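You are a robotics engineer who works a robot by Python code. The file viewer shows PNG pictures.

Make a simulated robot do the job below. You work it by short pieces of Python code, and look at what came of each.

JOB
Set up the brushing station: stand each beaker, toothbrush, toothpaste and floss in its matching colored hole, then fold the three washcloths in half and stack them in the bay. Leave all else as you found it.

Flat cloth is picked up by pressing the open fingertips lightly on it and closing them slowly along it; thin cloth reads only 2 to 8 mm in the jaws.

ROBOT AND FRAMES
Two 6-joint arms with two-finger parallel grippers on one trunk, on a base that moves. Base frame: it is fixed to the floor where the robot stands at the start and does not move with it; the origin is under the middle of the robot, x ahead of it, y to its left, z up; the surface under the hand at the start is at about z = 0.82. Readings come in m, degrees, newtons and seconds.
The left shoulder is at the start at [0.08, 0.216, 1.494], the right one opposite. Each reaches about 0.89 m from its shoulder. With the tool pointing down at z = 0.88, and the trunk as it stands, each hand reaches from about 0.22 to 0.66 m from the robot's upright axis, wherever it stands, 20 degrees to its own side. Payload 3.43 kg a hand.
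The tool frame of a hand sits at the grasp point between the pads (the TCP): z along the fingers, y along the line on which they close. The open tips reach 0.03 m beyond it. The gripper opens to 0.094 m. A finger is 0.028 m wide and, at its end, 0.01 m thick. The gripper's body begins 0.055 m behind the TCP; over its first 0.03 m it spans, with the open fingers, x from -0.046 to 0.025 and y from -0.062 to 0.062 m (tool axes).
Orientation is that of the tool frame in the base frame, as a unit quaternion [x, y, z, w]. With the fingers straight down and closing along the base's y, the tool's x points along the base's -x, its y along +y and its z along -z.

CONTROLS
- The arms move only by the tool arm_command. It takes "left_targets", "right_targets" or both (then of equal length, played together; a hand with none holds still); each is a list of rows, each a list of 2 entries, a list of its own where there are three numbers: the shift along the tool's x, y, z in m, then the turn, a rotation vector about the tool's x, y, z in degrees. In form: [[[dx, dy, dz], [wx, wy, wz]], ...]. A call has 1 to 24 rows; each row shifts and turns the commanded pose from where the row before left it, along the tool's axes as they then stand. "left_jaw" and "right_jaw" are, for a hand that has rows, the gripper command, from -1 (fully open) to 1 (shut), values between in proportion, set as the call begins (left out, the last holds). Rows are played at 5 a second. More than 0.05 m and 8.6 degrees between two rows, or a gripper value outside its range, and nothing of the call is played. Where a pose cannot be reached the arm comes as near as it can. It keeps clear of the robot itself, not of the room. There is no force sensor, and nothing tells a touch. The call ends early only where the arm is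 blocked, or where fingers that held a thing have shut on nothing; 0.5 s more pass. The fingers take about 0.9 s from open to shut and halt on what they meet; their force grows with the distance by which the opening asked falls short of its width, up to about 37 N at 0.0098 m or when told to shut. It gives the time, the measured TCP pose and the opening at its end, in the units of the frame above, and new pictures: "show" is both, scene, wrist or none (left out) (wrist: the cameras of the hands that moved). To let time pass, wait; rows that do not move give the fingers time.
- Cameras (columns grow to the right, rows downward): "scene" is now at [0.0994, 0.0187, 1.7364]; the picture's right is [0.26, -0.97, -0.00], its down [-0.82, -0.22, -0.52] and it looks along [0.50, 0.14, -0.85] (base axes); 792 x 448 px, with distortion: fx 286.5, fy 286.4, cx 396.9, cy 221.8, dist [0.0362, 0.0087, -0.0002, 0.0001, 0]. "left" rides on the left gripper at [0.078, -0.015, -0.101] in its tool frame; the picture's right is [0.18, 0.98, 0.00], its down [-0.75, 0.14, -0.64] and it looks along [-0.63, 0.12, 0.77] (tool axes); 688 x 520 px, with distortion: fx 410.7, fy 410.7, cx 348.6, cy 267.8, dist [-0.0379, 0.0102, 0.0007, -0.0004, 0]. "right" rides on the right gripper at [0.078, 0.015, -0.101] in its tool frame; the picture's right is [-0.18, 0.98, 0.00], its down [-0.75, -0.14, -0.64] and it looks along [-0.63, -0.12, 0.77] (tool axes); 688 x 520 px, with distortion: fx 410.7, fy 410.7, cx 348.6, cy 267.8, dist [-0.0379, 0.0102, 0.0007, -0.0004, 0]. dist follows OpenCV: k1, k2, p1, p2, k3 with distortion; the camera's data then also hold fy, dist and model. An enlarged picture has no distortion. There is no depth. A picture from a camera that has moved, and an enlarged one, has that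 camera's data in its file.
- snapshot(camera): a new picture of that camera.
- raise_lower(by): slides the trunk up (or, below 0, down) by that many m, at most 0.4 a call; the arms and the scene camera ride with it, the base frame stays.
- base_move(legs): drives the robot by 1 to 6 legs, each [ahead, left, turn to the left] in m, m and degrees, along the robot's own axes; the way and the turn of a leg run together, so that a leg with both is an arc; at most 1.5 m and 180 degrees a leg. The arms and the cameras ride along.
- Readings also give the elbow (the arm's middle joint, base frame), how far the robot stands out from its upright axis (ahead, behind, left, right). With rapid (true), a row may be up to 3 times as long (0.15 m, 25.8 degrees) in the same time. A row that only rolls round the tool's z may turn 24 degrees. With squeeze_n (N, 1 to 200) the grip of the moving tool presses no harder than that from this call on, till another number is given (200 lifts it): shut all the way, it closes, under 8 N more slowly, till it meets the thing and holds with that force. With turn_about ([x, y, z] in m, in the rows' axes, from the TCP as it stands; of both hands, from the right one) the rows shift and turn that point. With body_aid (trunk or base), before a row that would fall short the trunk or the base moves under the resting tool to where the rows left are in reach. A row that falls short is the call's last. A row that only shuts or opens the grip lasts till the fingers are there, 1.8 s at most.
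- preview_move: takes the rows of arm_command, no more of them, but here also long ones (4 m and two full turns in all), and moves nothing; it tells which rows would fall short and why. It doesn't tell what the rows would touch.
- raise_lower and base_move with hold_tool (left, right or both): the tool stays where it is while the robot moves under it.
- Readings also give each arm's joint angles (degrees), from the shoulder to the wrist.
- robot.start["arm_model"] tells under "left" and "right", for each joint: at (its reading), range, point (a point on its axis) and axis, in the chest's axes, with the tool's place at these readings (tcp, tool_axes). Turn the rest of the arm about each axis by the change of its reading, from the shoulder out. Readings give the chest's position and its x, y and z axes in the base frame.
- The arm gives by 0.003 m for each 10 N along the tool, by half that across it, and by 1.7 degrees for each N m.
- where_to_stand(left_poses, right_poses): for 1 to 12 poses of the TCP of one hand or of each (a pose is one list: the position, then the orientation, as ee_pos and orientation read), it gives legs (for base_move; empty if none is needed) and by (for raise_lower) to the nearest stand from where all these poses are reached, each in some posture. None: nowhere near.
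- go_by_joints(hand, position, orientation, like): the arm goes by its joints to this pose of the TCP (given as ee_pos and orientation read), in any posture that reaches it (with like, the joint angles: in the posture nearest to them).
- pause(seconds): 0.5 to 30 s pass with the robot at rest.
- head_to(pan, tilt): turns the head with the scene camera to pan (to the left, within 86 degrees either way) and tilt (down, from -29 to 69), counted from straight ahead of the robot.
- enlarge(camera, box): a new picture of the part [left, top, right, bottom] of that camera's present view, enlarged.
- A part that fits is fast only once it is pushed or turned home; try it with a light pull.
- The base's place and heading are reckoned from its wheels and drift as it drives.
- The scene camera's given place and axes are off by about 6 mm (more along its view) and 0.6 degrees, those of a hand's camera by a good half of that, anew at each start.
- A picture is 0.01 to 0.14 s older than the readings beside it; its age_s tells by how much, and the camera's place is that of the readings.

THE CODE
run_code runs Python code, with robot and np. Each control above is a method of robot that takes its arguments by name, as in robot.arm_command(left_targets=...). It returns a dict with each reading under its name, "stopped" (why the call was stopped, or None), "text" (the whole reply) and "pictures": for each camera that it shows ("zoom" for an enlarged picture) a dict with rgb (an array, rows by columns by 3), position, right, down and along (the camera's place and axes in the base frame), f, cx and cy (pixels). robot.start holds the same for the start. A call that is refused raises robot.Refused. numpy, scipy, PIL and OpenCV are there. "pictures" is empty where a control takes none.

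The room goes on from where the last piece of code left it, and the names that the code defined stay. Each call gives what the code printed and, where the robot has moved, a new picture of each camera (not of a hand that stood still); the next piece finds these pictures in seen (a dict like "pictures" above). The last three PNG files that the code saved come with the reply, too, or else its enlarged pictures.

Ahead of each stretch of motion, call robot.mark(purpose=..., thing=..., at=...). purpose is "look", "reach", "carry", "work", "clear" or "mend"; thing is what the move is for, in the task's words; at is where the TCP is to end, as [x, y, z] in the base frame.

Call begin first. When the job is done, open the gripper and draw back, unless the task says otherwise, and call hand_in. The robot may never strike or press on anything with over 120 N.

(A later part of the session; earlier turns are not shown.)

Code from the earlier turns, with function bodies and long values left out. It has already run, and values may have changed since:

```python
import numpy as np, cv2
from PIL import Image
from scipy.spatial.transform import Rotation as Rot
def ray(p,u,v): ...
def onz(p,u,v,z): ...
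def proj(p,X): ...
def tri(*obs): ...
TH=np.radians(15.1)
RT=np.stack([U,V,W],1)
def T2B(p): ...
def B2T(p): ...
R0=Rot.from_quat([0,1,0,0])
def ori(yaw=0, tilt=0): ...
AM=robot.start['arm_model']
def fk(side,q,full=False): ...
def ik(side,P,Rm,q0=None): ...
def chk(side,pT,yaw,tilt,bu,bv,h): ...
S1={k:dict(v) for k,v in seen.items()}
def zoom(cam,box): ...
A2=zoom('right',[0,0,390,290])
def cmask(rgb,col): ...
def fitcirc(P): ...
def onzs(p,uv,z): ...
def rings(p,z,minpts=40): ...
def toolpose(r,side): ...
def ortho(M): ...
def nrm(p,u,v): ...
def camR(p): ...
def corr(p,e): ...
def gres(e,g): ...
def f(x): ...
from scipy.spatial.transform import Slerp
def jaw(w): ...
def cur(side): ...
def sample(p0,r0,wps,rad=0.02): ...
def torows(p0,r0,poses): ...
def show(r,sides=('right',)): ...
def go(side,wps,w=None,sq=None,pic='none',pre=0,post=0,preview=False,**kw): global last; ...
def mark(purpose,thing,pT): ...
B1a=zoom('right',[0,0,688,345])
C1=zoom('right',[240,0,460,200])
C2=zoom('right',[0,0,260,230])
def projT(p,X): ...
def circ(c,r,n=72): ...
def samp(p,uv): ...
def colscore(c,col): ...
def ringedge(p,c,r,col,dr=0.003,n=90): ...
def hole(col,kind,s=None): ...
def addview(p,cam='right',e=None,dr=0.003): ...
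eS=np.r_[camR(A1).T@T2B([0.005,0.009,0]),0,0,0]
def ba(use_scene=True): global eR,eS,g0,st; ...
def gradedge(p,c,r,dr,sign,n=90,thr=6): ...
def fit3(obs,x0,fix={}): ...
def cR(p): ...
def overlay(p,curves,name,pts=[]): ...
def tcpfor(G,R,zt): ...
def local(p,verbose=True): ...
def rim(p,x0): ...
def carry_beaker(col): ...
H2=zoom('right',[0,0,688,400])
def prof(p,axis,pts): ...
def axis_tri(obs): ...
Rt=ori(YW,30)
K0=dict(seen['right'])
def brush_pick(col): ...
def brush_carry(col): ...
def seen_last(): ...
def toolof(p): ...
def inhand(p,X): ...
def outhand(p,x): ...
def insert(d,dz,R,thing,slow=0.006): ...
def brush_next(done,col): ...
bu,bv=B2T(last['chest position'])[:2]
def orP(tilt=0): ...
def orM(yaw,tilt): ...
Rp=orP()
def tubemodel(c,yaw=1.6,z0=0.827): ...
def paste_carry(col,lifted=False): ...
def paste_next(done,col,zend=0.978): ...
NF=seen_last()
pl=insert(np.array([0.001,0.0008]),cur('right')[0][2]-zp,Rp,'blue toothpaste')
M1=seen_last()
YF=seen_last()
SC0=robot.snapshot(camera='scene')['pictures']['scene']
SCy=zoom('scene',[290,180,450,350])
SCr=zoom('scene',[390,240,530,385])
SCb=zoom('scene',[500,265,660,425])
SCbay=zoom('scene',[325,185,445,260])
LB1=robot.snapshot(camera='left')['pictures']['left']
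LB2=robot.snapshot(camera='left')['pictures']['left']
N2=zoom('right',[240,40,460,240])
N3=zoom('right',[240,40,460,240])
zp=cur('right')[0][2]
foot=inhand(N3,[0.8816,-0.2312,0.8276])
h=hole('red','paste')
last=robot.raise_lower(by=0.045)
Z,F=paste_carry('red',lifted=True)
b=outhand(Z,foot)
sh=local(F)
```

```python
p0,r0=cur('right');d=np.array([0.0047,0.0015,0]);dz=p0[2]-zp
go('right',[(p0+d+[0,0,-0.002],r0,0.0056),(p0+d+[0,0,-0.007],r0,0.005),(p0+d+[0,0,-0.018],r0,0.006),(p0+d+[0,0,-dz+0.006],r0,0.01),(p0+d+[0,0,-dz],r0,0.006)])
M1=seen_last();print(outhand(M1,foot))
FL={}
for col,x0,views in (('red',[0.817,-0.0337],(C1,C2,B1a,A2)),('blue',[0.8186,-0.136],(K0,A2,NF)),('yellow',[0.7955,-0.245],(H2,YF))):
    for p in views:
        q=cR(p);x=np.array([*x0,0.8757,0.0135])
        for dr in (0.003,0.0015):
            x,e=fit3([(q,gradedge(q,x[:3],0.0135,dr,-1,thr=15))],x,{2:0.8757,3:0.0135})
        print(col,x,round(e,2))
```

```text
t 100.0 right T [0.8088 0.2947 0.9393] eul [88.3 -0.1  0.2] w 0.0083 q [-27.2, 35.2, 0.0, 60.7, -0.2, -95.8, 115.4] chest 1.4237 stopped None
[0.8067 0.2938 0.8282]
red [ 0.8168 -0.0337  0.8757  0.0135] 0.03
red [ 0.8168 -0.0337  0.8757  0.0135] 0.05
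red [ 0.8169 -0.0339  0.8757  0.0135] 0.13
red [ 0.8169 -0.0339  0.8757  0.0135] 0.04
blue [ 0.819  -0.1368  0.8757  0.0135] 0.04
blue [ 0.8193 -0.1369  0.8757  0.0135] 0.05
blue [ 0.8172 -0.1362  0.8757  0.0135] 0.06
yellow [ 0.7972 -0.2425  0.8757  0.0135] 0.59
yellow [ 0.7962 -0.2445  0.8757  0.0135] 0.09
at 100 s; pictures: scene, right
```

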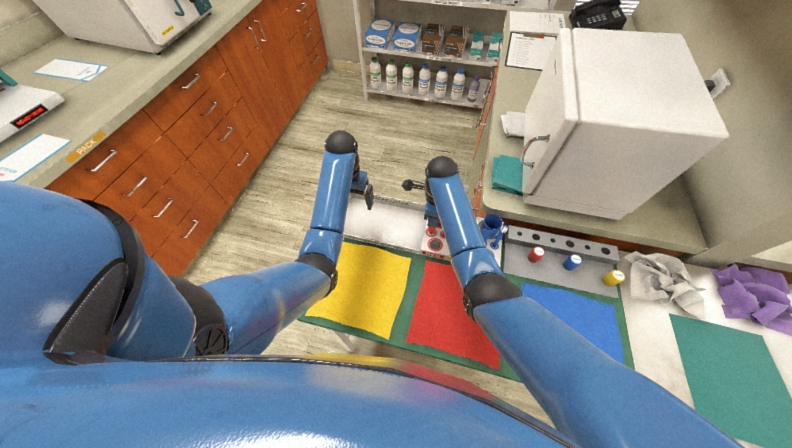

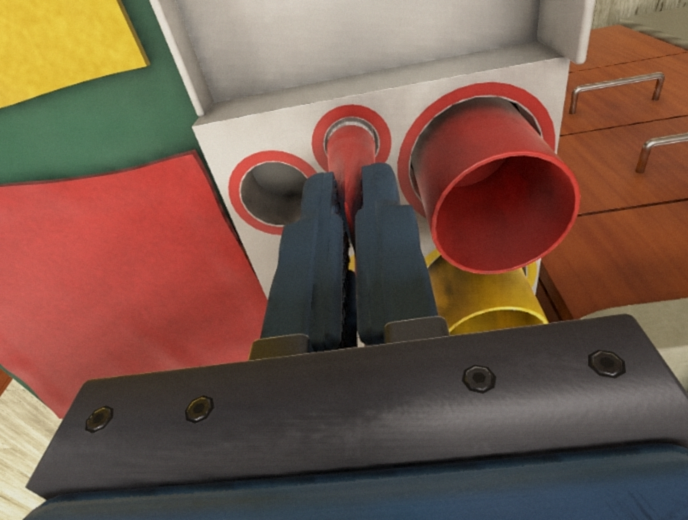

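```python
FL={'red':np.array([0.8168,-0.0337]),'blue':np.array([0.8191,-0.1368]),'yellow':np.array([0.798,-0.2448])}
pl=cur('right')[0]
mark('clear','red toothpaste',pl+[0,0,0.045])
go('right',[],w=0.023,post=1)
def flossg(c,z=0.8665): return tcpfor([c[0]+0.002,c[1],z],Rt,0.03)
g=flossg(FL['red']);print(g)
wp=[(pl+[0,0,0.014],Rp,0.014),(pl+[0,0,0.042],Rp,0.03),(pl+[-0.035,0,0.05],orP(3),0.036),((0.745,0.25,0.988),orM(-78,8),0.04),((0.74,0.08,0.975),orM(-28,24),0.04),((0.765,-0.015,0.94),orM(-3,30),0.04),(g+[-0.016,0,0.026],Rt,0.028),(g,Rt,0.011)]
go('right',wp,preview=True)
mark('reach','red floss',g)
go('right',wp,w=0.046)
L=zoom('right',[220,0,520,300])
overlay(cR(L),[circ([*FL['red'],z],0.016) for z in (0.8276,0.8745)],'o1.png')
```

```text
t 100.7 right T [0.8091 0.2947 0.9397] eul [88.3 -0.1  0.2] w 0.0232 q [-27.2, 35.3, 0.0, 60.6, -0.2, -95.8, 115.4] chest 1.4237 stopped None
[ 0.8038 -0.034   0.8925]
19 every row is in reach
t 105.2 right T [ 0.803  -0.0343  0.8909] eul [ -1.4 -30.   -0.9] w 0.0462 q [11.2, 6.5, 0.0, 90.2, 6.9, -67.5, -13.4] chest 1.4237 stopped None
at 105 s; pictures: scene, right, o1.png
```

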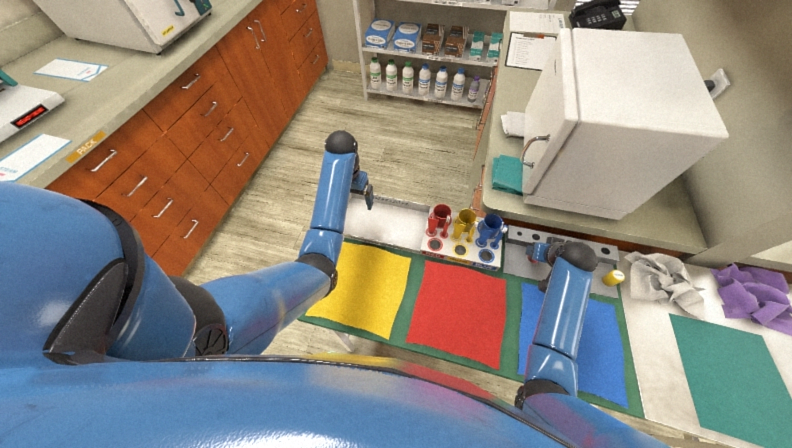

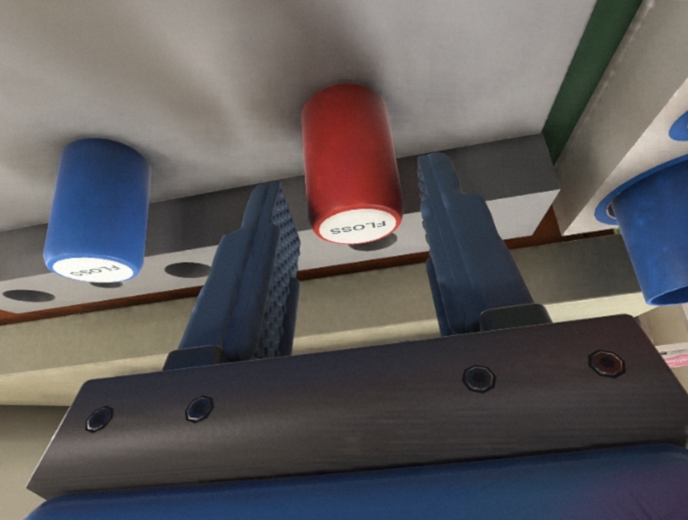

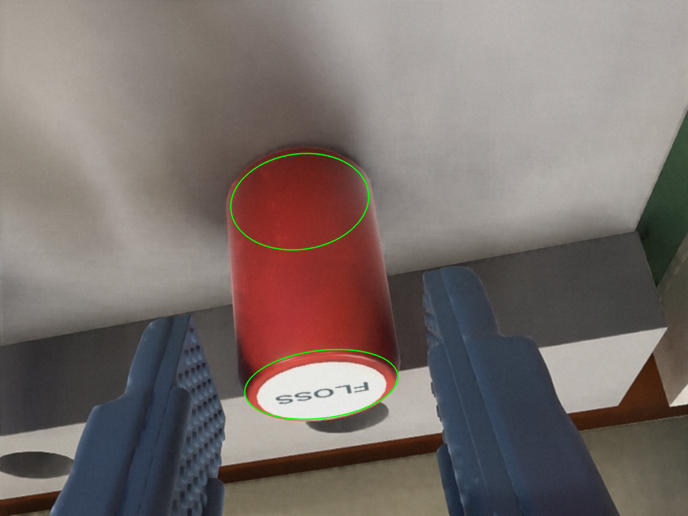

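```python
def floss_carry(col,c):
    global foot,zp
    go('right',[],w=0,sq=12,post=1)
    p0,_=cur('right');zp=p0[2];foot=inhand(seen_last(),[*c,0.8276])
    h=hole(col,'floss');hv=np.array([h[0]+0.0005-(c[0]-p0[0]),h[1]-0.0003,zp+0.039])
    mark('carry',col+' floss',hv-[0,0,0.038])
    wp=[(p0+[0,0,0.012],Rt,0.013),(p0+[-0.012,0.006,0.045],Rt,0.034),(p0+[-0.045 if p0[0]>0.795 else -0.028,0.05,0.06],Rt,0.045),(hv+[-0.008,-0.035,0.02],Rt,0.048),(hv+[-0.002,-0.007,0.006],Rt,0.028),(hv,Rt,0.01)]
    go('right',wp)
    Z=zoom('right',[220,0,500,230]);F=seen_last();sh=local(F);b=outhand(Z,foot);d=h[:2]+sh-b[:2];print('foot',b,'d',d)
    overlay(cR(Z),[circ(b,0.0165),circ(h+np.r_[sh,0],0.019)],'o1.png')
    return d
d=floss_carry('red',FL['red'])
```

```text
t 107.0 right T [ 0.803  -0.0347  0.8904] eul [ -1.4 -29.9  -0.9] w 0.033 q [11.2, 6.5, 0.0, 90.2, 6.9, -67.6, -13.5] chest 1.4237 stopped None
t 109.3 right T [0.7528 0.2716 0.9301] eul [ -1.3 -29.9  -0.7] w 0.033 q [-34.1, 8.8, 0.0, 94.4, -16.0, -77.9, 32.7] chest 1.4237 stopped None
local shift [0. 0.] n [39, 73, 74, 45, 16, 78, 62, 90, 34, 35, 69] med 0.07478641499974667
foot [0.7665 0.2725 0.8672] d [-0.     -0.0004]
at 109 s; pictures: scene, right, o1.png
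```

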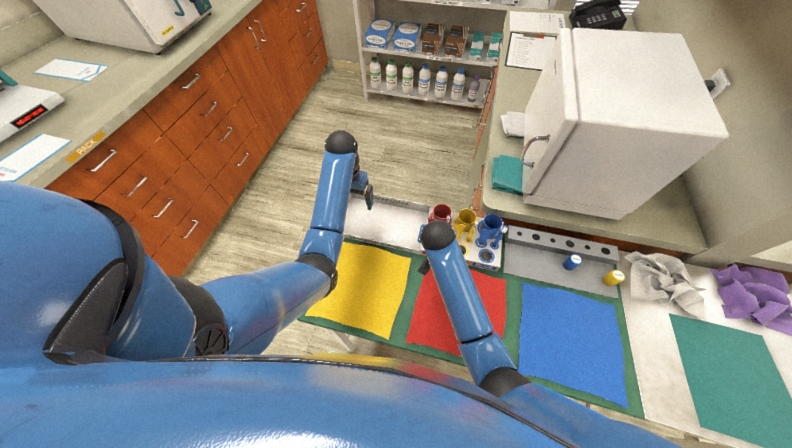

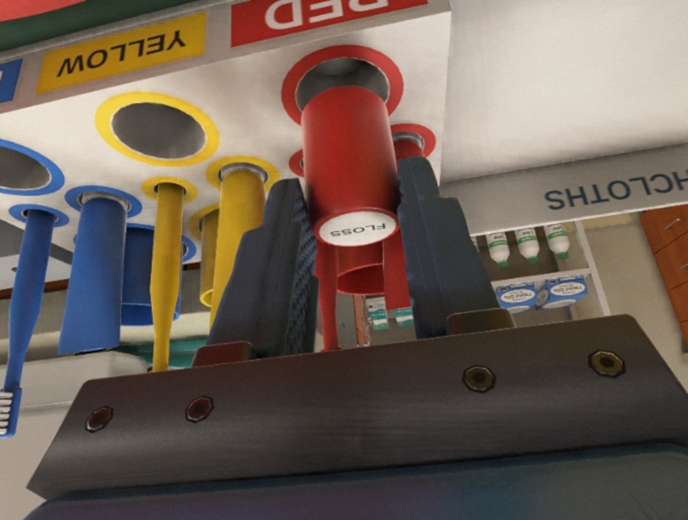

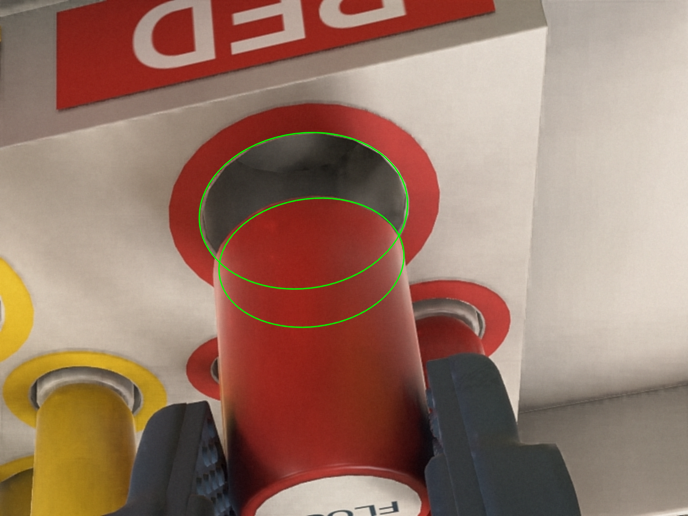

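```python
def floss_next(done,col):
    pl=cur('right')[0]
    mark('clear',done+' floss',pl+[-0.016,0,0.028])
    go('right',[],w=0.046,post=1,pic='wrist');Image.fromarray(last['pictures']['right']['rgb']).save('o2.png')
    g=flossg(FL[col])
    mark('reach',col+' floss',g)
    wp=[(pl+[-0.006,0,0.012],Rt,0.014),(pl+[-0.017,-0.004,0.032],Rt,0.03),(pl+[-0.018,-0.04,0.04],Rt,0.045),((0.745,0.04,0.935),Rt,0.048),(g+[-0.024,0.025,0.036],Rt,0.048),(g+[-0.013,0,0.022],Rt,0.026),(g,Rt,0.011)]
    go('right',wp)
    L=zoom('right',[220,0,520,300])
    overlay(cR(L),[circ([*FL[col],z],0.0165) for z in (0.8276,0.8745)],'o1.png')
    return L
pl=insert(np.array([0,0.]),cur('right')[0][2]-zp-0.001,Rt,'red floss')
assert last['stopped'] is None and abs(pl[2]-zp-0.001)<0.002
L=floss_next('red','blue')
```

```text
t 110.9 right T [0.7524 0.2715 0.8911] eul [ -1.4 -29.9  -0.9] w 0.033 q [-34.0, 8.4, 0.0, 88.0, -16.4, -71.2, 34.6] chest 1.4237 stopped None
t 111.6 right T [0.7526 0.2715 0.8908] eul [ -1.4 -29.9  -0.9] w 0.0461 q [-34.0, 8.4, 0.0, 87.9, -16.4, -71.1, 34.6] chest 1.4237 stopped None
t 115.0 right T [ 0.8073 -0.1369  0.8933] eul [ -1.7 -30.   -0.8] w 0.0461 q [24.4, 12.3, 0.0, 83.2, 13.6, -68.6, -27.9] chest 1.4237 stopped None
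at 115 s; pictures: scene, right, o2.png, o1.png
```

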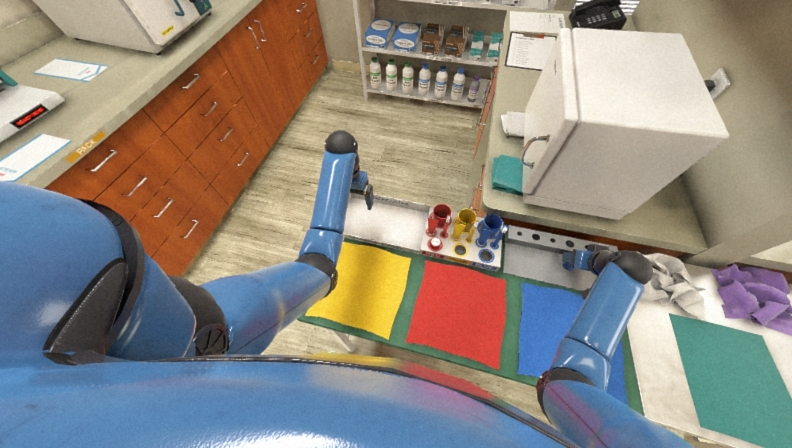

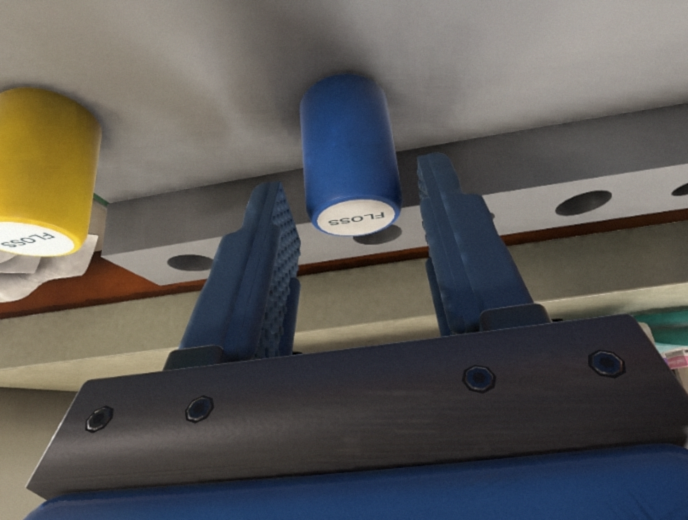

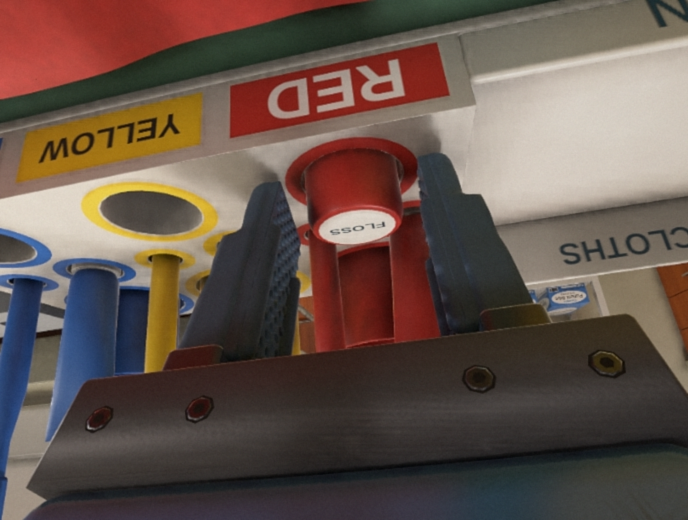

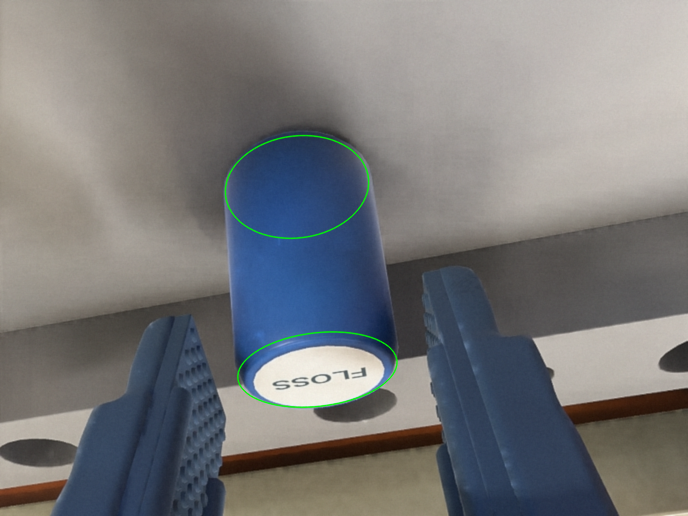

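```python
q=cR(seen_last());print(B2T(onz(q,20,238,0.8757)))
d=floss_carry('blue',FL['blue'])
```

```text
[ 0.7964 -0.2458  0.8757]
t 116.7 right T [ 0.8072 -0.1365  0.8938] eul [ -1.6 -29.8  -0.7] w 0.033 q [24.4, 12.3, 0.0, 83.3, 13.5, -68.7, -27.8] chest 1.4237 stopped None
t 118.9 right T [0.759  0.1115 0.9321] eul [ -1.5 -30.4  -0.7] w 0.033 q [-11.5, -0.3, 0.0, 105.6, -5.3, -75.3, 10.0] chest 1.4237 stopped None
local shift [-0.0002  0.0002] n [35, 37, 66, 78, 73, 65, 56] med 0.046750452275126995
foot [0.7714 0.1114 0.8658] d [-0.0013  0.001 ]
at 119 s; pictures: scene, right, o1.png
```

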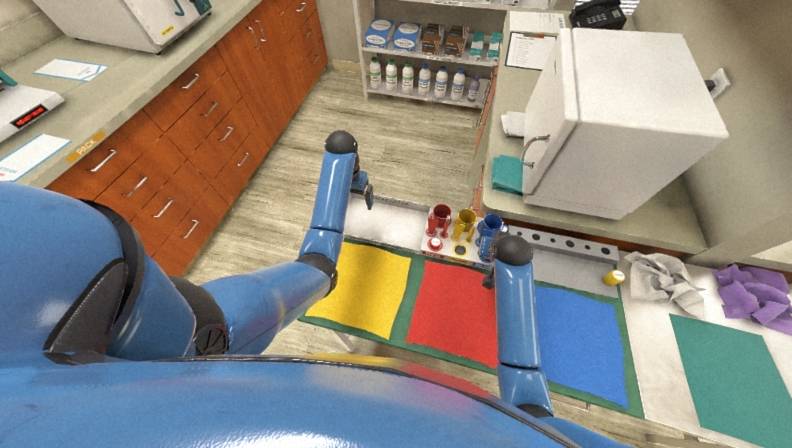

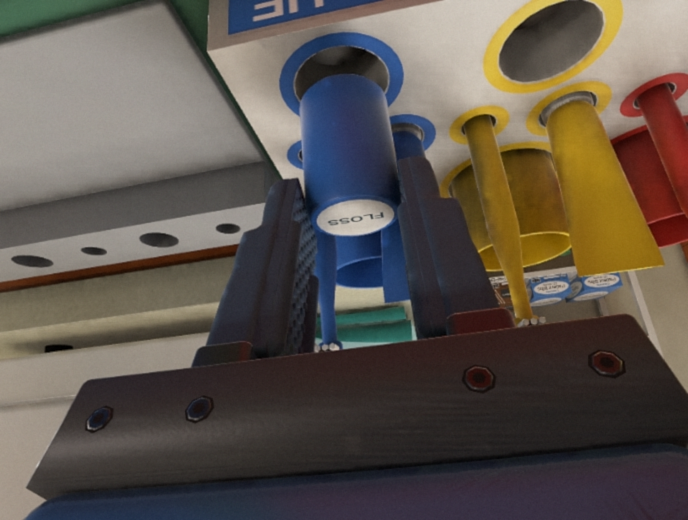

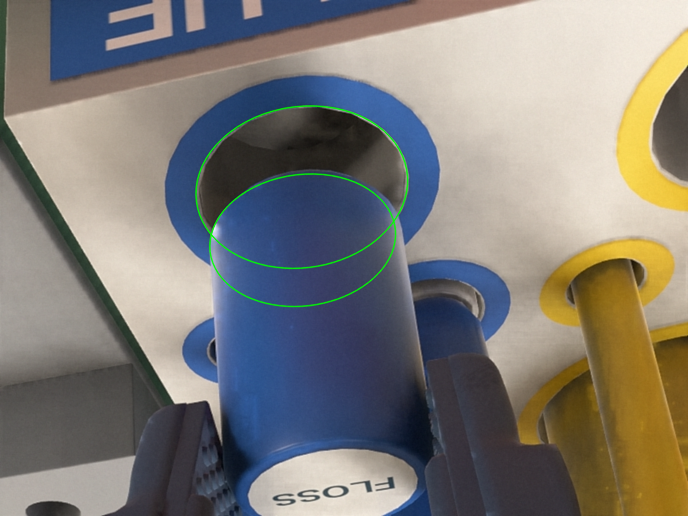

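```python
pl=insert(np.array([-0.0008,0.0005]),cur('right')[0][2]-zp,Rt,'blue floss')
assert last['stopped'] is None and abs(pl[2]-zp)<0.002
FL['yellow']=np.array([0.7975,-0.245])
L=floss_next('blue','yellow')
```

```text
t 120.9 right T [0.7587 0.1123 0.8949] eul [ -1.6 -30.5  -0.8] w 0.033 q [-11.5, -0.9, 0.0, 99.5, -5.4, -68.7, 10.6] chest 1.4237 stopped None
t 121.7 right T [0.7587 0.1134 0.8946] eul [ -1.6 -30.5  -0.8] w 0.0461 q [-11.7, -0.8, 0.0, 99.4, -5.5, -68.6, 10.8] chest 1.4237 stopped None
t 124.7 right T [ 0.7837 -0.2463  0.8924] eul [ -1.7 -29.9  -0.8] w 0.0461 q [37.8, 18.6, 0.0, 74.1, 19.6, -69.9, -42.4] chest 1.4237 stopped None
at 125 s; pictures: scene, right, o2.png, o1.png
```

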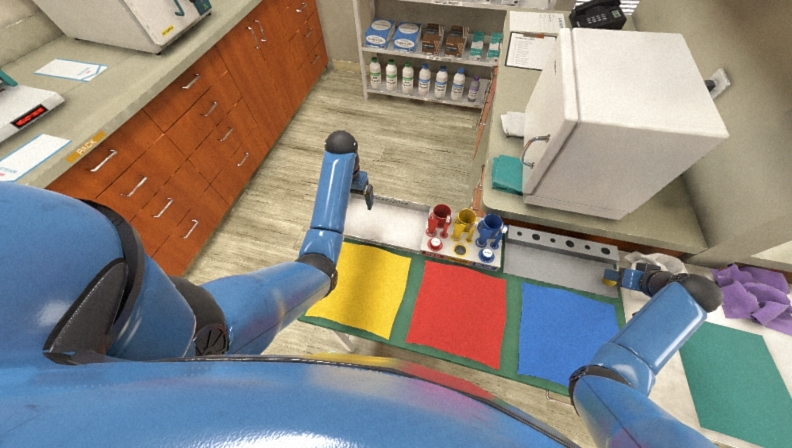

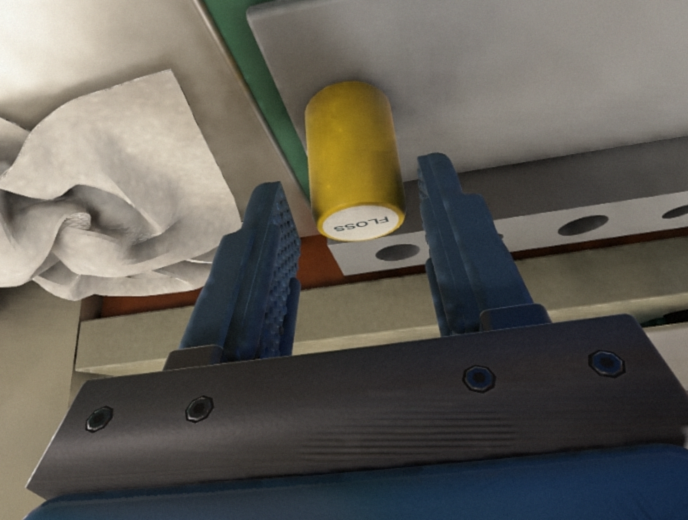

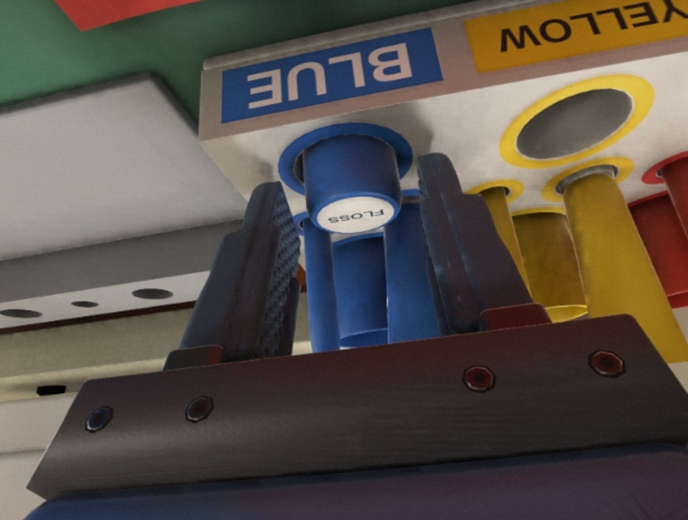

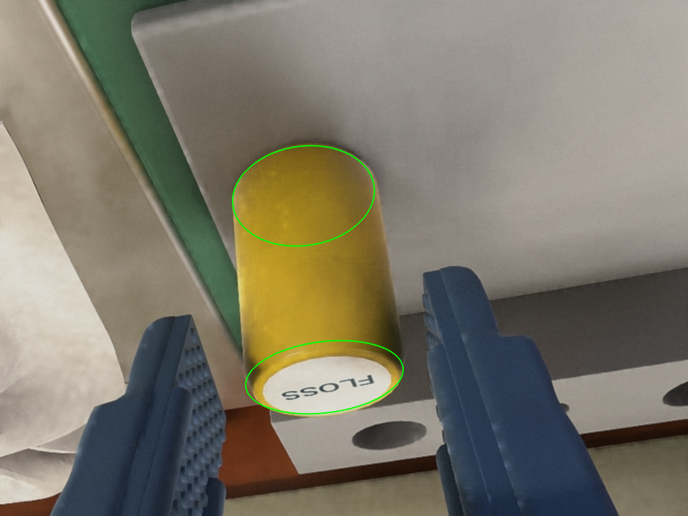

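```python
d=floss_carry('yellow',[0.7975,-0.2457])
```

```text
t 126.3 right T [ 0.7836 -0.2464  0.8931] eul [ -1.7 -29.7  -0.8] w 0.0329 q [37.9, 18.7, 0.0, 74.2, 19.6, -70.0, -42.4] chest 1.4237 stopped None
t 129.3 right T [0.7571 0.1926 0.9317] eul [ -1.1 -30.   -0.5] w 0.0329 q [-23.8, 3.5, 0.0, 101.3, -11.4, -77.0, 22.5] chest 1.4237 stopped None
local shift [ 0.0001 -0.0001] n [26, 46, 71, 68, 33, 36, 65, 16, 78, 48, 44] med 0.05529536752842124
foot [0.7713 0.1932 0.8662] d [-0.0028 -0.0012]
at 129 s; pictures: scene, right, o1.png
```

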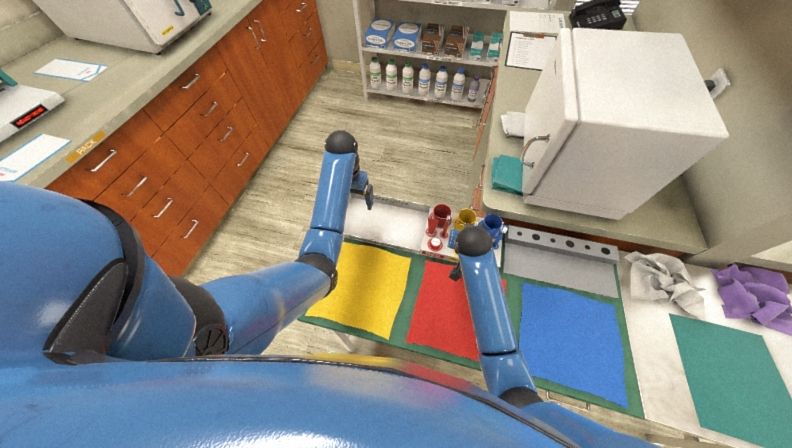

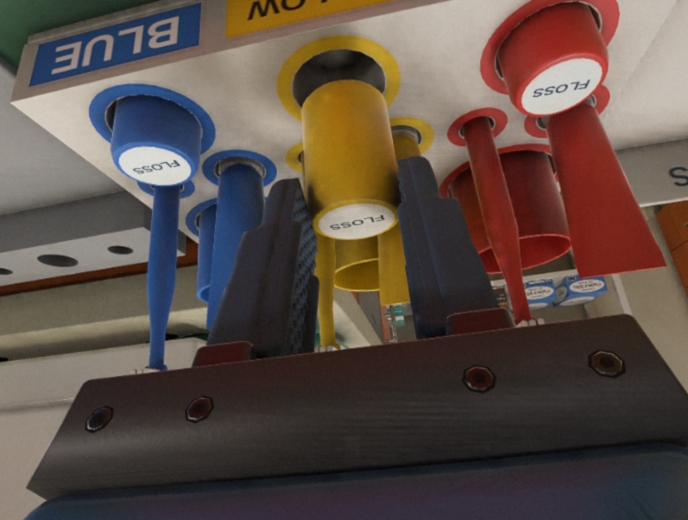

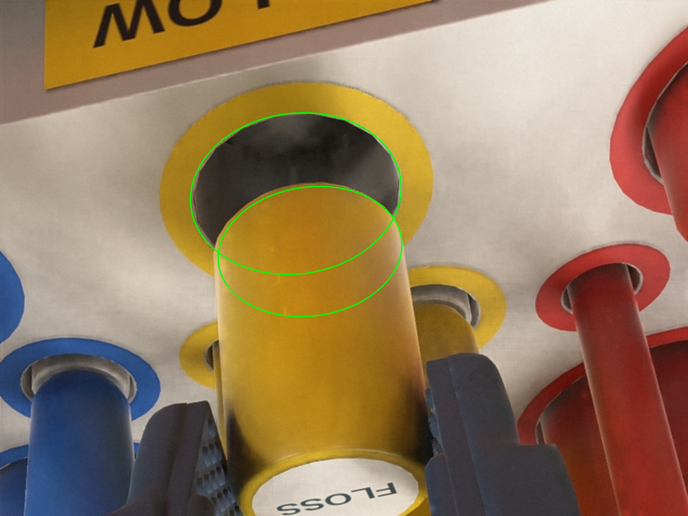

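```python
p0,r0=cur('right');d=np.array([-0.0024,-0.0008,0]);dz=p0[2]-zp-0.0005
go('right',[(p0+d+[0,0,-0.003],r0,0.005),(p0+d+[0,0,-0.015],r0,0.006),(p0+d+[0,0,-dz+0.006],r0,0.01),(p0+d+[0,0,-dz],r0,0.006)])
pl=cur('right')[0]
assert last['stopped'] is None and abs(pl[2]-zp)<0.0025
mark('clear','yellow floss',pl+[-0.016,0,0.028])
go('right',[],w=0.046,post=1)
for n,p in zip(('o1.png','o2.png','o3.png'),(SCy,SCr,SCbay)): Image.fromarray(p['rgb']).save(n)
```

```text
t 130.8 right T [0.7549 0.1916 0.8931] eul [ -1.1 -29.8  -0.6] w 0.0329 q [-23.7, 2.6, 0.0, 95.4, -11.7, -70.4, 23.8] chest 1.4237 stopped None
t 131.3 right T [0.755  0.1916 0.8937] eul [ -1.1 -29.8  -0.6] w 0.0459 q [-23.7, 2.6, 0.0, 95.5, -11.7, -70.5, 23.8] chest 1.4237 stopped None
at 131 s; pictures: scene, right, o1.png, o2.png, o3.png
```

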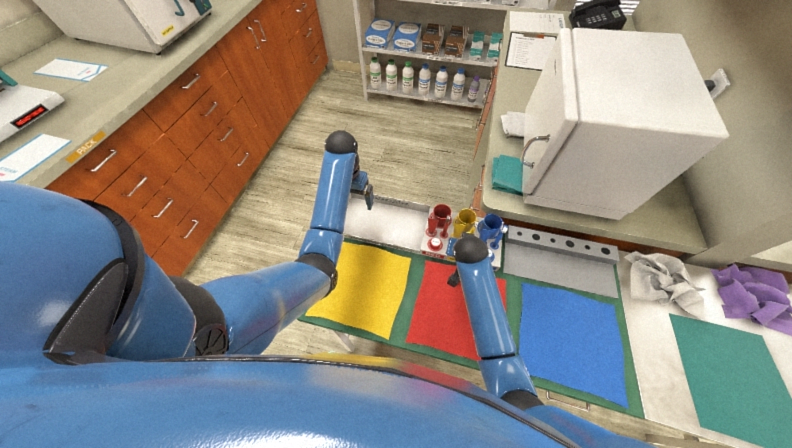

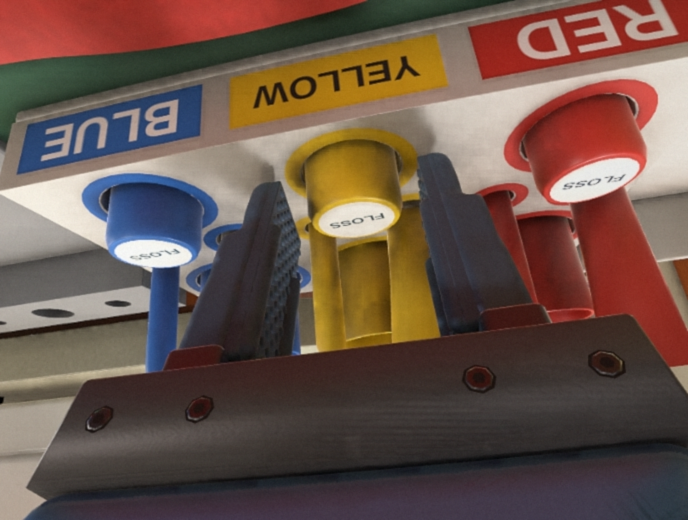

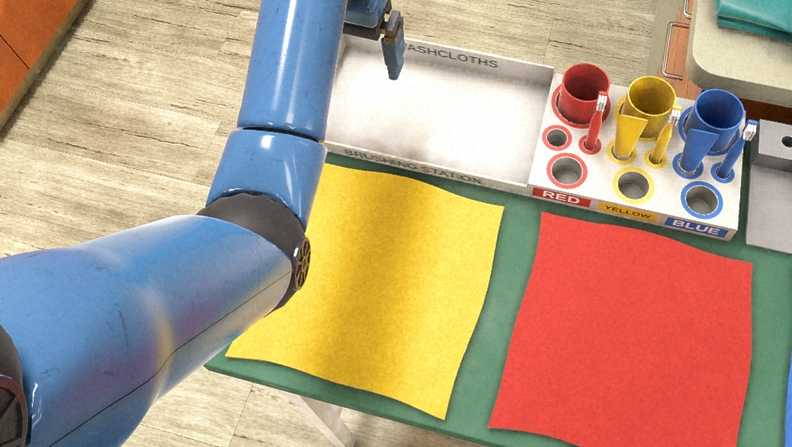

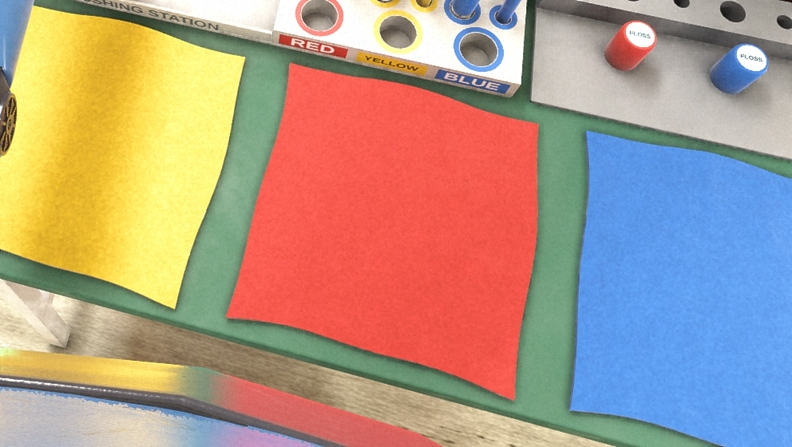

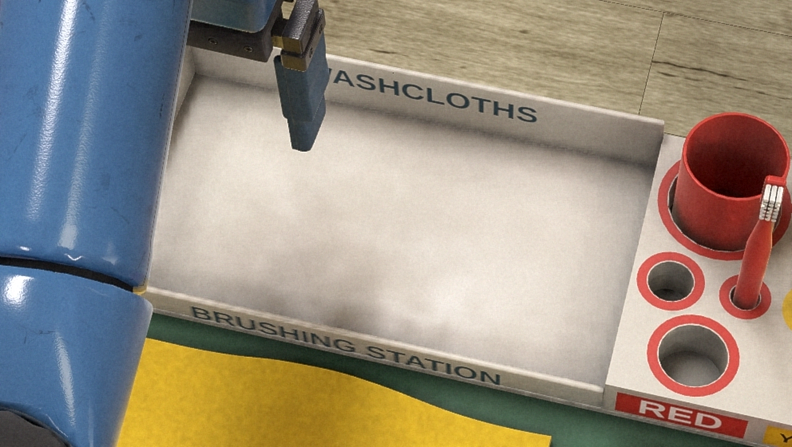

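```python
def cS(p): return corr(p,eS)
print('red far left corner',[(B2T(X),r) for X,r in [tri((cS(SCr),290,64),(cR(M1_:=robot.snapshot(camera='right')['pictures']['right']),375,-2))]])
zc=0.823
def onT(p,pts,z): return onzs(p,pts,z)[:,:2]
for z in (0.820,0.825):
    print(z,'yellow',onT(cS(SCy),[(503,206),(445,419),(225,356)],z))
    print('red',onT(cS(SCr),[(290,64),(538,124),(514,400),(227,317)],z))
    print('blue',onT(cS(SCr),[(587,131),(570,410)],z))
# stereo on corners seen by hand camera
print('red FL',axis_tri([(F,0,0),(F,1,1)])[0] if False else '')
Image.fromarray(SCb['rgb']).save('o1.png');Image.fromarray(NF['rgb']).save('o2.png');Image.fromarray(YF['rgb']).save('o3.png')
print('bay right',onT(cS(SCbay),[(662,122),(603,392),(604,410)],0.856))
```

```text
Traceback (most recent call last):
  File "code50", line 3
SyntaxError: assignment expression cannot be used in a comprehension iterable expression
at 131 s; pictures: none, as the robot has not moved
```

```python
def cS(p): return corr(p,eS)
def onT(p,pts,z): return onzs(p,pts,z)[:,:2]
for z in (0.820,0.825):
    print(z,'yellow',onT(cS(SCy),[(503,206),(445,419),(225,356)],z))
    print('red',onT(cS(SCr),[(290,64),(538,124),(514,400),(227,317)],z))
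    print('blue',onT(cS(SCr),[(587,131),(570,410)],z))
Image.fromarray(SCb['rgb']).save('o1.png');Image.fromarray(NF['rgb']).save('o2.png');Image.fromarray(YF['rgb']).save('o3.png')
print('bay right',onT(cS(SCbay),[(662,122),(603,392),(604,410)],0.856))
```

```text
0.82 yellow [[0.7175 0.3374]
 [0.4641 0.3365]
 [0.462  0.5875]]
red [[0.7217 0.2899]
 [0.7233 0.04  ]
 [0.4702 0.0411]
 [0.4689 0.2906]]
blue [[ 0.7287 -0.0068]
 [ 0.4751 -0.0047]]
0.825 yellow [[0.7152 0.337 ]
 [0.4633 0.3361]
 [0.4613 0.5856]]
red [[0.7193 0.2898]
 [0.721  0.0413]
 [0.4693 0.0424]
 [0.4681 0.2905]]
blue [[ 0.7264 -0.0052]
 [ 0.4742 -0.0031]]
bay right [[0.9108 0.3199]
 [0.7324 0.3133]
 [0.7223 0.3104]]
at 131 s; pictures: o1.png, o2.png, o3.png
```

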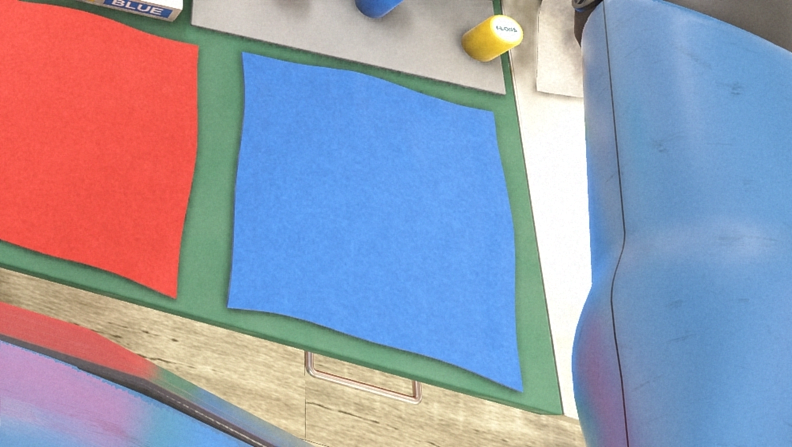

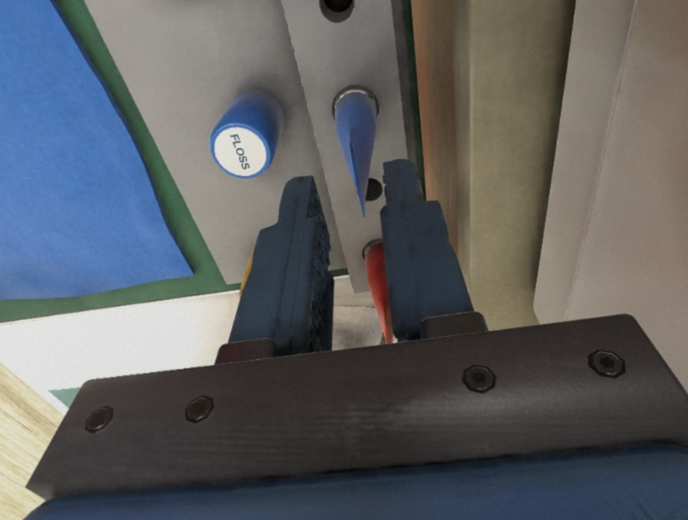

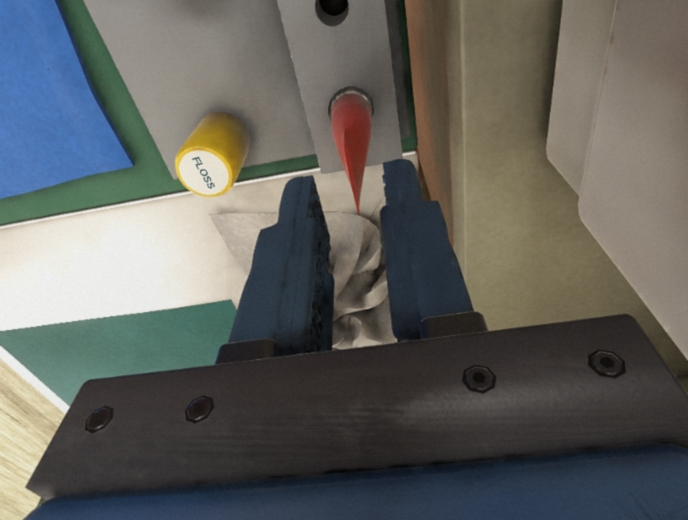

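```python
def triT(*obs):
    X,r=tri(*obs);return B2T(X),r
print('blue FR',triT((cR(NF),193,275),(cR(YF),133,166),(cS(SCb),494,113)),triT((cR(NF),193,275),(cR(YF),133,166)))
# F = red paste hover picture was overwritten? use M1 (red paste seated)
print('red FL',triT((cR(M1),197,152),(cS(SCr),290,64)))
print('yel FR',triT((cR(M1),149,65),(cS(SCr),245,58)))
print('blue corners',onT(cS(SCb),[(244,53),(494,113),(523,392),(228,307)],0.824))
print('bay back wall top right',triT((cR(M1),584,62),(cS(SCbay),663,123)))
print('bay front wall top right',triT((cR(M1),196,114),(cS(SCbay),603,393)))
print('bay floor back right',triT((cR(M1),541,38),(cS(SCbay),655,172)))
# left camera, two heights
LA=S1['left']
for nm,a,b,c in [('back-left top outer',(403,229),(417,289),(427,343)),('back-left floor',(397,199),(407,247),(415,289))]:
    print(nm,triT((LA,*a),(LB1,*b),(LB2,*c)))
print('front-left top',B2T(onz(LB2,567,17,0.866)),'front wall left end',B2T(onz(LB2,528,12,0.838)))
LZ=zoom('left',[344,0,688,300])
print(robot.snapshot(camera='scene')['pictures']['scene']['position'])
```

```text
blue FR (array([ 0.7267, -0.2533,  0.8263]), [0.0006, 0.0003, 0.0007]) (array([ 0.7258, -0.2538,  0.8247]), [0.0002, 0.0002])
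red FL (array([0.7197, 0.2896, 0.8245]), [0.0002, 0.0002])
yel FR (array([0.714 , 0.336 , 0.8241]), [0.0002, 0.0002])
blue corners [[ 0.726  -0.0069]
 [ 0.7281 -0.2556]
 [ 0.4761 -0.2533]
 [ 0.4748 -0.0041]]
bay back wall top right (array([0.9013, 0.3184, 0.8684]), [0.0, 0.0])
bay front wall top right (array([0.7366, 0.3148, 0.8455]), [0.0011, 0.0011])
bay floor back right (array([0.9015, 0.3178, 0.8197]), [0.0013, 0.0013])
back-left top outer (array([0.8952, 0.6073, 0.8691]), [0.0005, 0.0003, 0.0003])
back-left floor (array([0.8952, 0.606 , 0.8237]), [0.0002, 0.0004, 0.0002])
front-left top [0.7303 0.6053 0.866 ] front wall left end [0.7332 0.603  0.838 ]
[0.2473 0.3512 1.6661]
at 131 s; pictures: 197_zoom.png
```

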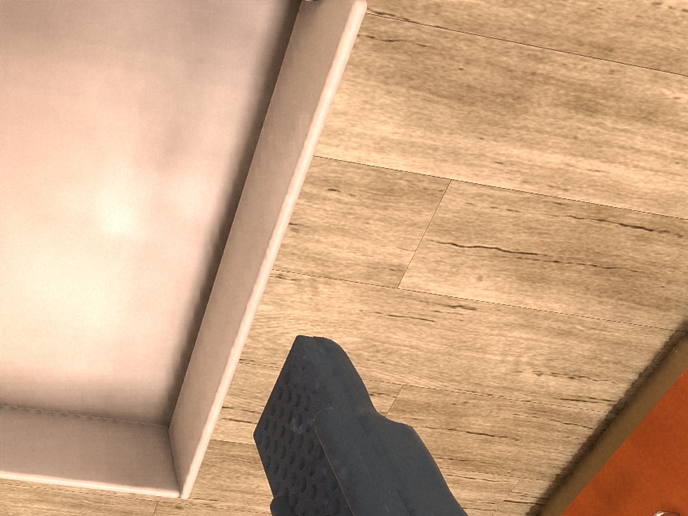

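```python
def sample2(starts,wps):
    """wps: list of ({side:(pos,Rot)}, step). common timing"""
    sides=list(starts);P={s:[np.array(starts[s][0],float)] for s in sides};Rs={s:[starts[s][1]] for s in sides};dur=[]
    for d,step in wps:
        t=1e-3
        for s in sides:
            p,r=d[s];r=r if r is not None else Rs[s][-1]
            t=max(t,np.linalg.norm(np.array(p)-P[s][-1])/step,np.degrees((Rs[s][-1].inv()*r).magnitude())/8.0);P[s].append(np.array(p,float));Rs[s].append(r)
        dur.append(t)
    T=np.r_[0,np.cumsum(dur)];n=int(np.ceil(T[-1]-1e-6));out={}
    for s in sides:
        sl=Slerp(T,Rot.concatenate(Rs[s]));A=np.array(P[s])
        out[s]=[(np.array([np.interp(t,T,A[:,j]) for j in range(3)]),sl(min(t,T[-1]))) for t in [T[-1]*k/n for k in range(1,n+1)]]
    return out
def go2(wps,w=None,sq=None,pic='none',pre=0,post=0,preview=False,**kw):
    global last
    S={s:cur(s) for s in ('left','right')};o=sample2(S,wps) if wps else {s:[] for s in S};Z=[[0,0,0],[0,0,0]]
    a={s+'_targets':[Z]*pre+torows(*S[s],o[s])+[Z]*post for s in S}
    if preview: print(len(a['left_targets']),robot.preview_move(**a)['text']);return
    if w is not None: a['left_jaw']=a['right_jaw']=jaw(w)
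    if sq is not None: a['squeeze_n']=sq
    last=robot.arm_command(show=pic,**a,**kw);show(last,('left','right'));return last
HS=0.093
def pair(u,v,ztip,tilt=0,yaw=0,hs=None):
    """fingertip centres on a line across; returns TCP poses"""
    hs=HS if hs is None else hs
    R=Rot.from_euler('z',np.degrees(TH)+yaw,degrees=True)*Rot.from_euler('y',-tilt,degrees=True)*Rot.from_euler('z',-90,degrees=True)*R0
    e=np.array([-np.sin(np.radians(yaw)),np.cos(np.radians(yaw)),0]);c=np.array([u,v,ztip])
    return {'left':(tcpfor(c+hs*e,R,0.03),R),'right':(tcpfor(c-hs*e,R,0.03),R)}
CL={'yellow':(0.5895,0.461,0.2),'red':(0.595,0.166,0.3),'blue':(0.601,-0.130,0.4)}
def ikpair(d,h,bv_=None):
    out=[]
    for s in ('left','right'):
        p,R=d[s];Rm=RT.T@R.as_matrix();q0=list(AM[s]['at']);q0[6]=-90 if s=='left' else 90
        q,e=ik(s,np.array(p)-[bu,bv if bv_ is None else bv_,h],Rm,q0);out.append((q.round(0)[[0,1,3,4,5,6]],round(e,1)))
    return out
for h in (1.424,1.36):
    print(h)
    for nm,d in [('y',pair(0.589,0.461,0.822)),('y up',pair(0.589,0.461,0.96)),('r',pair(0.595,0.166,0.822)),('r up',pair(0.595,0.166,0.96)),('b',pair(0.6,-0.13,0.822)),('b up',pair(0.6,-0.13,0.96)),('back',pair(0.91,0.461,0.96,35)),('back25',pair(0.91,0.461,0.96,20)),('end',pair(0.775,0.461,0.84,38)),('out',pair(0.73,0.461,0.88,38))]:
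        print(nm,*ikpair(d,h))
q=cS(SC0)
print('camera tip',B2T(onz(q,403,178,1.09)))
Zk=zoom('right',[0,0,400,120])
```

```text
1.424
y (array([  17.,  -10.,  106.,   -0.,  -96., -107.]), np.float64(0.0)) (array([-50.,  12.,  81.,   0., -93., 140.]), np.float64(0.0))
y up (array([  17.,   -6.,  127.,   -0., -122., -107.]), np.float64(0.0)) (array([ -50.,   15.,  102.,    0., -117.,  140.]), np.float64(0.0))
r (array([-37.,  -0.,  96.,   0., -96., -53.]), np.float64(0.0)) (array([ -7., -11., 107.,  -0., -96.,  97.]), np.float64(0.0))
r up (array([ -37.,    4.,  116.,    0., -121.,  -53.]), np.float64(0.0)) (array([  -7.,   -6.,  128.,   -0., -122.,   97.]), np.float64(0.0))
b (array([-60.,  52.,  12.,   0., -63., -30.]), np.float64(5.1)) (array([ 42.,   6.,  89.,  -0., -95.,  48.]), np.float64(0.0))
b up (array([ -60.,   41.,   59.,    0., -100.,  -30.]), np.float64(0.0)) (array([  42.,    9.,  110.,   -0., -119.,   48.]), np.float64(0.0))
back (array([  10.,   20.,   87.,    6.,  -72., -100.]), np.float64(0.0)) (array([-35.,  37.,  58., -21., -67., 128.]), np.float64(0.0))
back25 (array([  9.,  29.,  77.,   3., -87., -99.]), np.float64(0.0)) (array([-32.,  48.,  43., -11., -74., 124.]), np.float64(0.0))
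end (array([  14.,   -4.,   94.,   11.,  -54., -108.]), np.float64(0.0)) (array([-46.,  18.,  67., -31., -60., 145.]), np.float64(0.0))
out (array([  17.,  -11.,  108.,   12.,  -61., -109.]), np.float64(0.0)) (array([-50.,  11.,  83., -30., -71., 144.]), np.float64(0.0))
1.36
y (array([  17.,  -10.,  117.,   -0., -108., -107.]), np.float64(0.0)) (array([ -50.,   12.,   92.,    0., -104.,  140.]), np.float64(0.0))
y up (array([  16.,    0.,  134.,   -0., -135., -107.]), np.float64(0.0)) (array([ -50.,   19.,  108.,    0., -128.,  140.]), np.float64(0.0))
r (array([ -37.,    1.,  107.,    0., -107.,  -53.]), np.float64(0.0)) (array([  -7.,  -10.,  118.,   -0., -107.,   97.]), np.float64(0.0))
r up (array([ -37.,    9.,  123.,    0., -132.,  -53.]), np.float64(0.0)) (array([  -7.,   -0.,  135.,   -0., -135.,   97.]), np.float64(0.0))
b (array([-60.,  42.,  44.,   0., -86., -30.]), np.float64(0.0)) (array([  42.,    6.,  100.,   -0., -106.,   48.]), np.float64(0.0))
b up (array([ -60.,   43.,   67.,    0., -110.,  -30.]), np.float64(0.0)) (array([  42.,   14.,  116.,   -0., -130.,   48.]), np.float64(0.0))
back (array([ 10.,  22.,  95.,   6., -83., -99.]), np.float64(0.0)) (array([-35.,  38.,  68., -20., -77., 125.]), np.float64(0.0))
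back25 (array([  9.,  32.,  84.,   3., -97., -98.]), np.float64(0.0)) (array([-32.,  48.,  54., -11., -86., 121.]), np.float64(0.0))
end (array([  14.,   -4.,  106.,   10.,  -65., -106.]), np.float64(0.0)) (array([-46.,  16.,  81., -28., -71., 139.]), np.float64(0.0))
out (array([  17.,  -10.,  119.,   11.,  -72., -107.]), np.float64(0.0)) (array([-50.,  12.,  94., -29., -81., 138.]), np.float64(0.0))
camera tip [0.8101 0.3908 1.09  ]
at 131 s; pictures: 199_zoom.png
```

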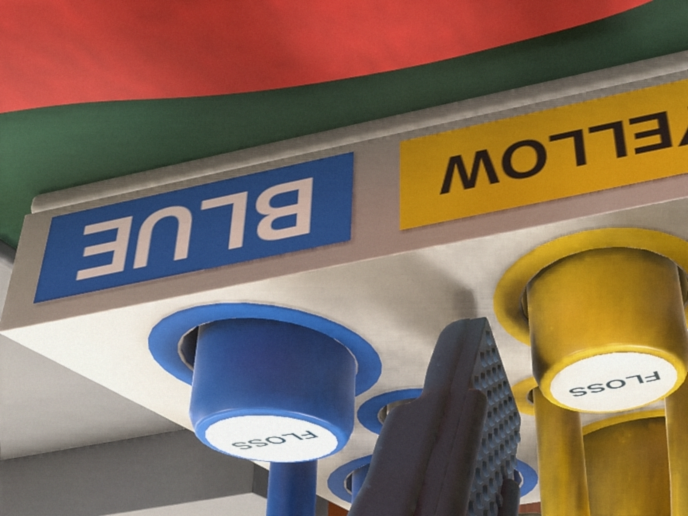

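```python
pl,rl=cur('left');pr,rr=cur('right')
u0,v0,yw=CL['yellow']
E=pair(u0,v0,0.838,0,yw);Hh=pair(u0+0.004,v0,0.865,1,yw)
wps=[({'left':(pl+[-0.008,0,0],orM(-6,0)),'right':(pr+[-0.006,0,0.012],Rt)},0.014),
     ({'left':(pl+[-0.025,0,-0.002],orM(-13,0)),'right':(pr+[-0.02,0.002,0.032],Rt)},0.03),
     ({'left':((0.71,0.55,0.945),orM(-40,2)),'right':((0.675,0.235,0.935),orM(-22,22))},0.04),
     ({'left':((0.62,0.554,0.91),orM(-76,3)),'right':((0.61,0.345,0.912),orM(-74,6))},0.04),
     (Hh,0.03),(E,0.014)]
go2(wps,preview=True)
mark('reach','yellow washcloth',E['right'][0])
go2(wps,w=0.046)
```

```text
17 every row is in reach
t 135.1 left T [0.5895 0.5541 0.8681] eul [89.7 -0.  -0.2] w 0.0465 q [16.6, -10.5, 0.0, 109.4, -0.1, -98.9, -106.2] chest 1.4237 stopped None
t 135.1 right T [0.5887 0.3676 0.8667] eul [89.6 -0.2  0. ] w 0.0459 q [-49.9, 11.5, 0.0, 84.4, -0.2, -95.7, 139.4] chest 1.4237 stopped None
at 135 s; pictures: scene, right, left
```

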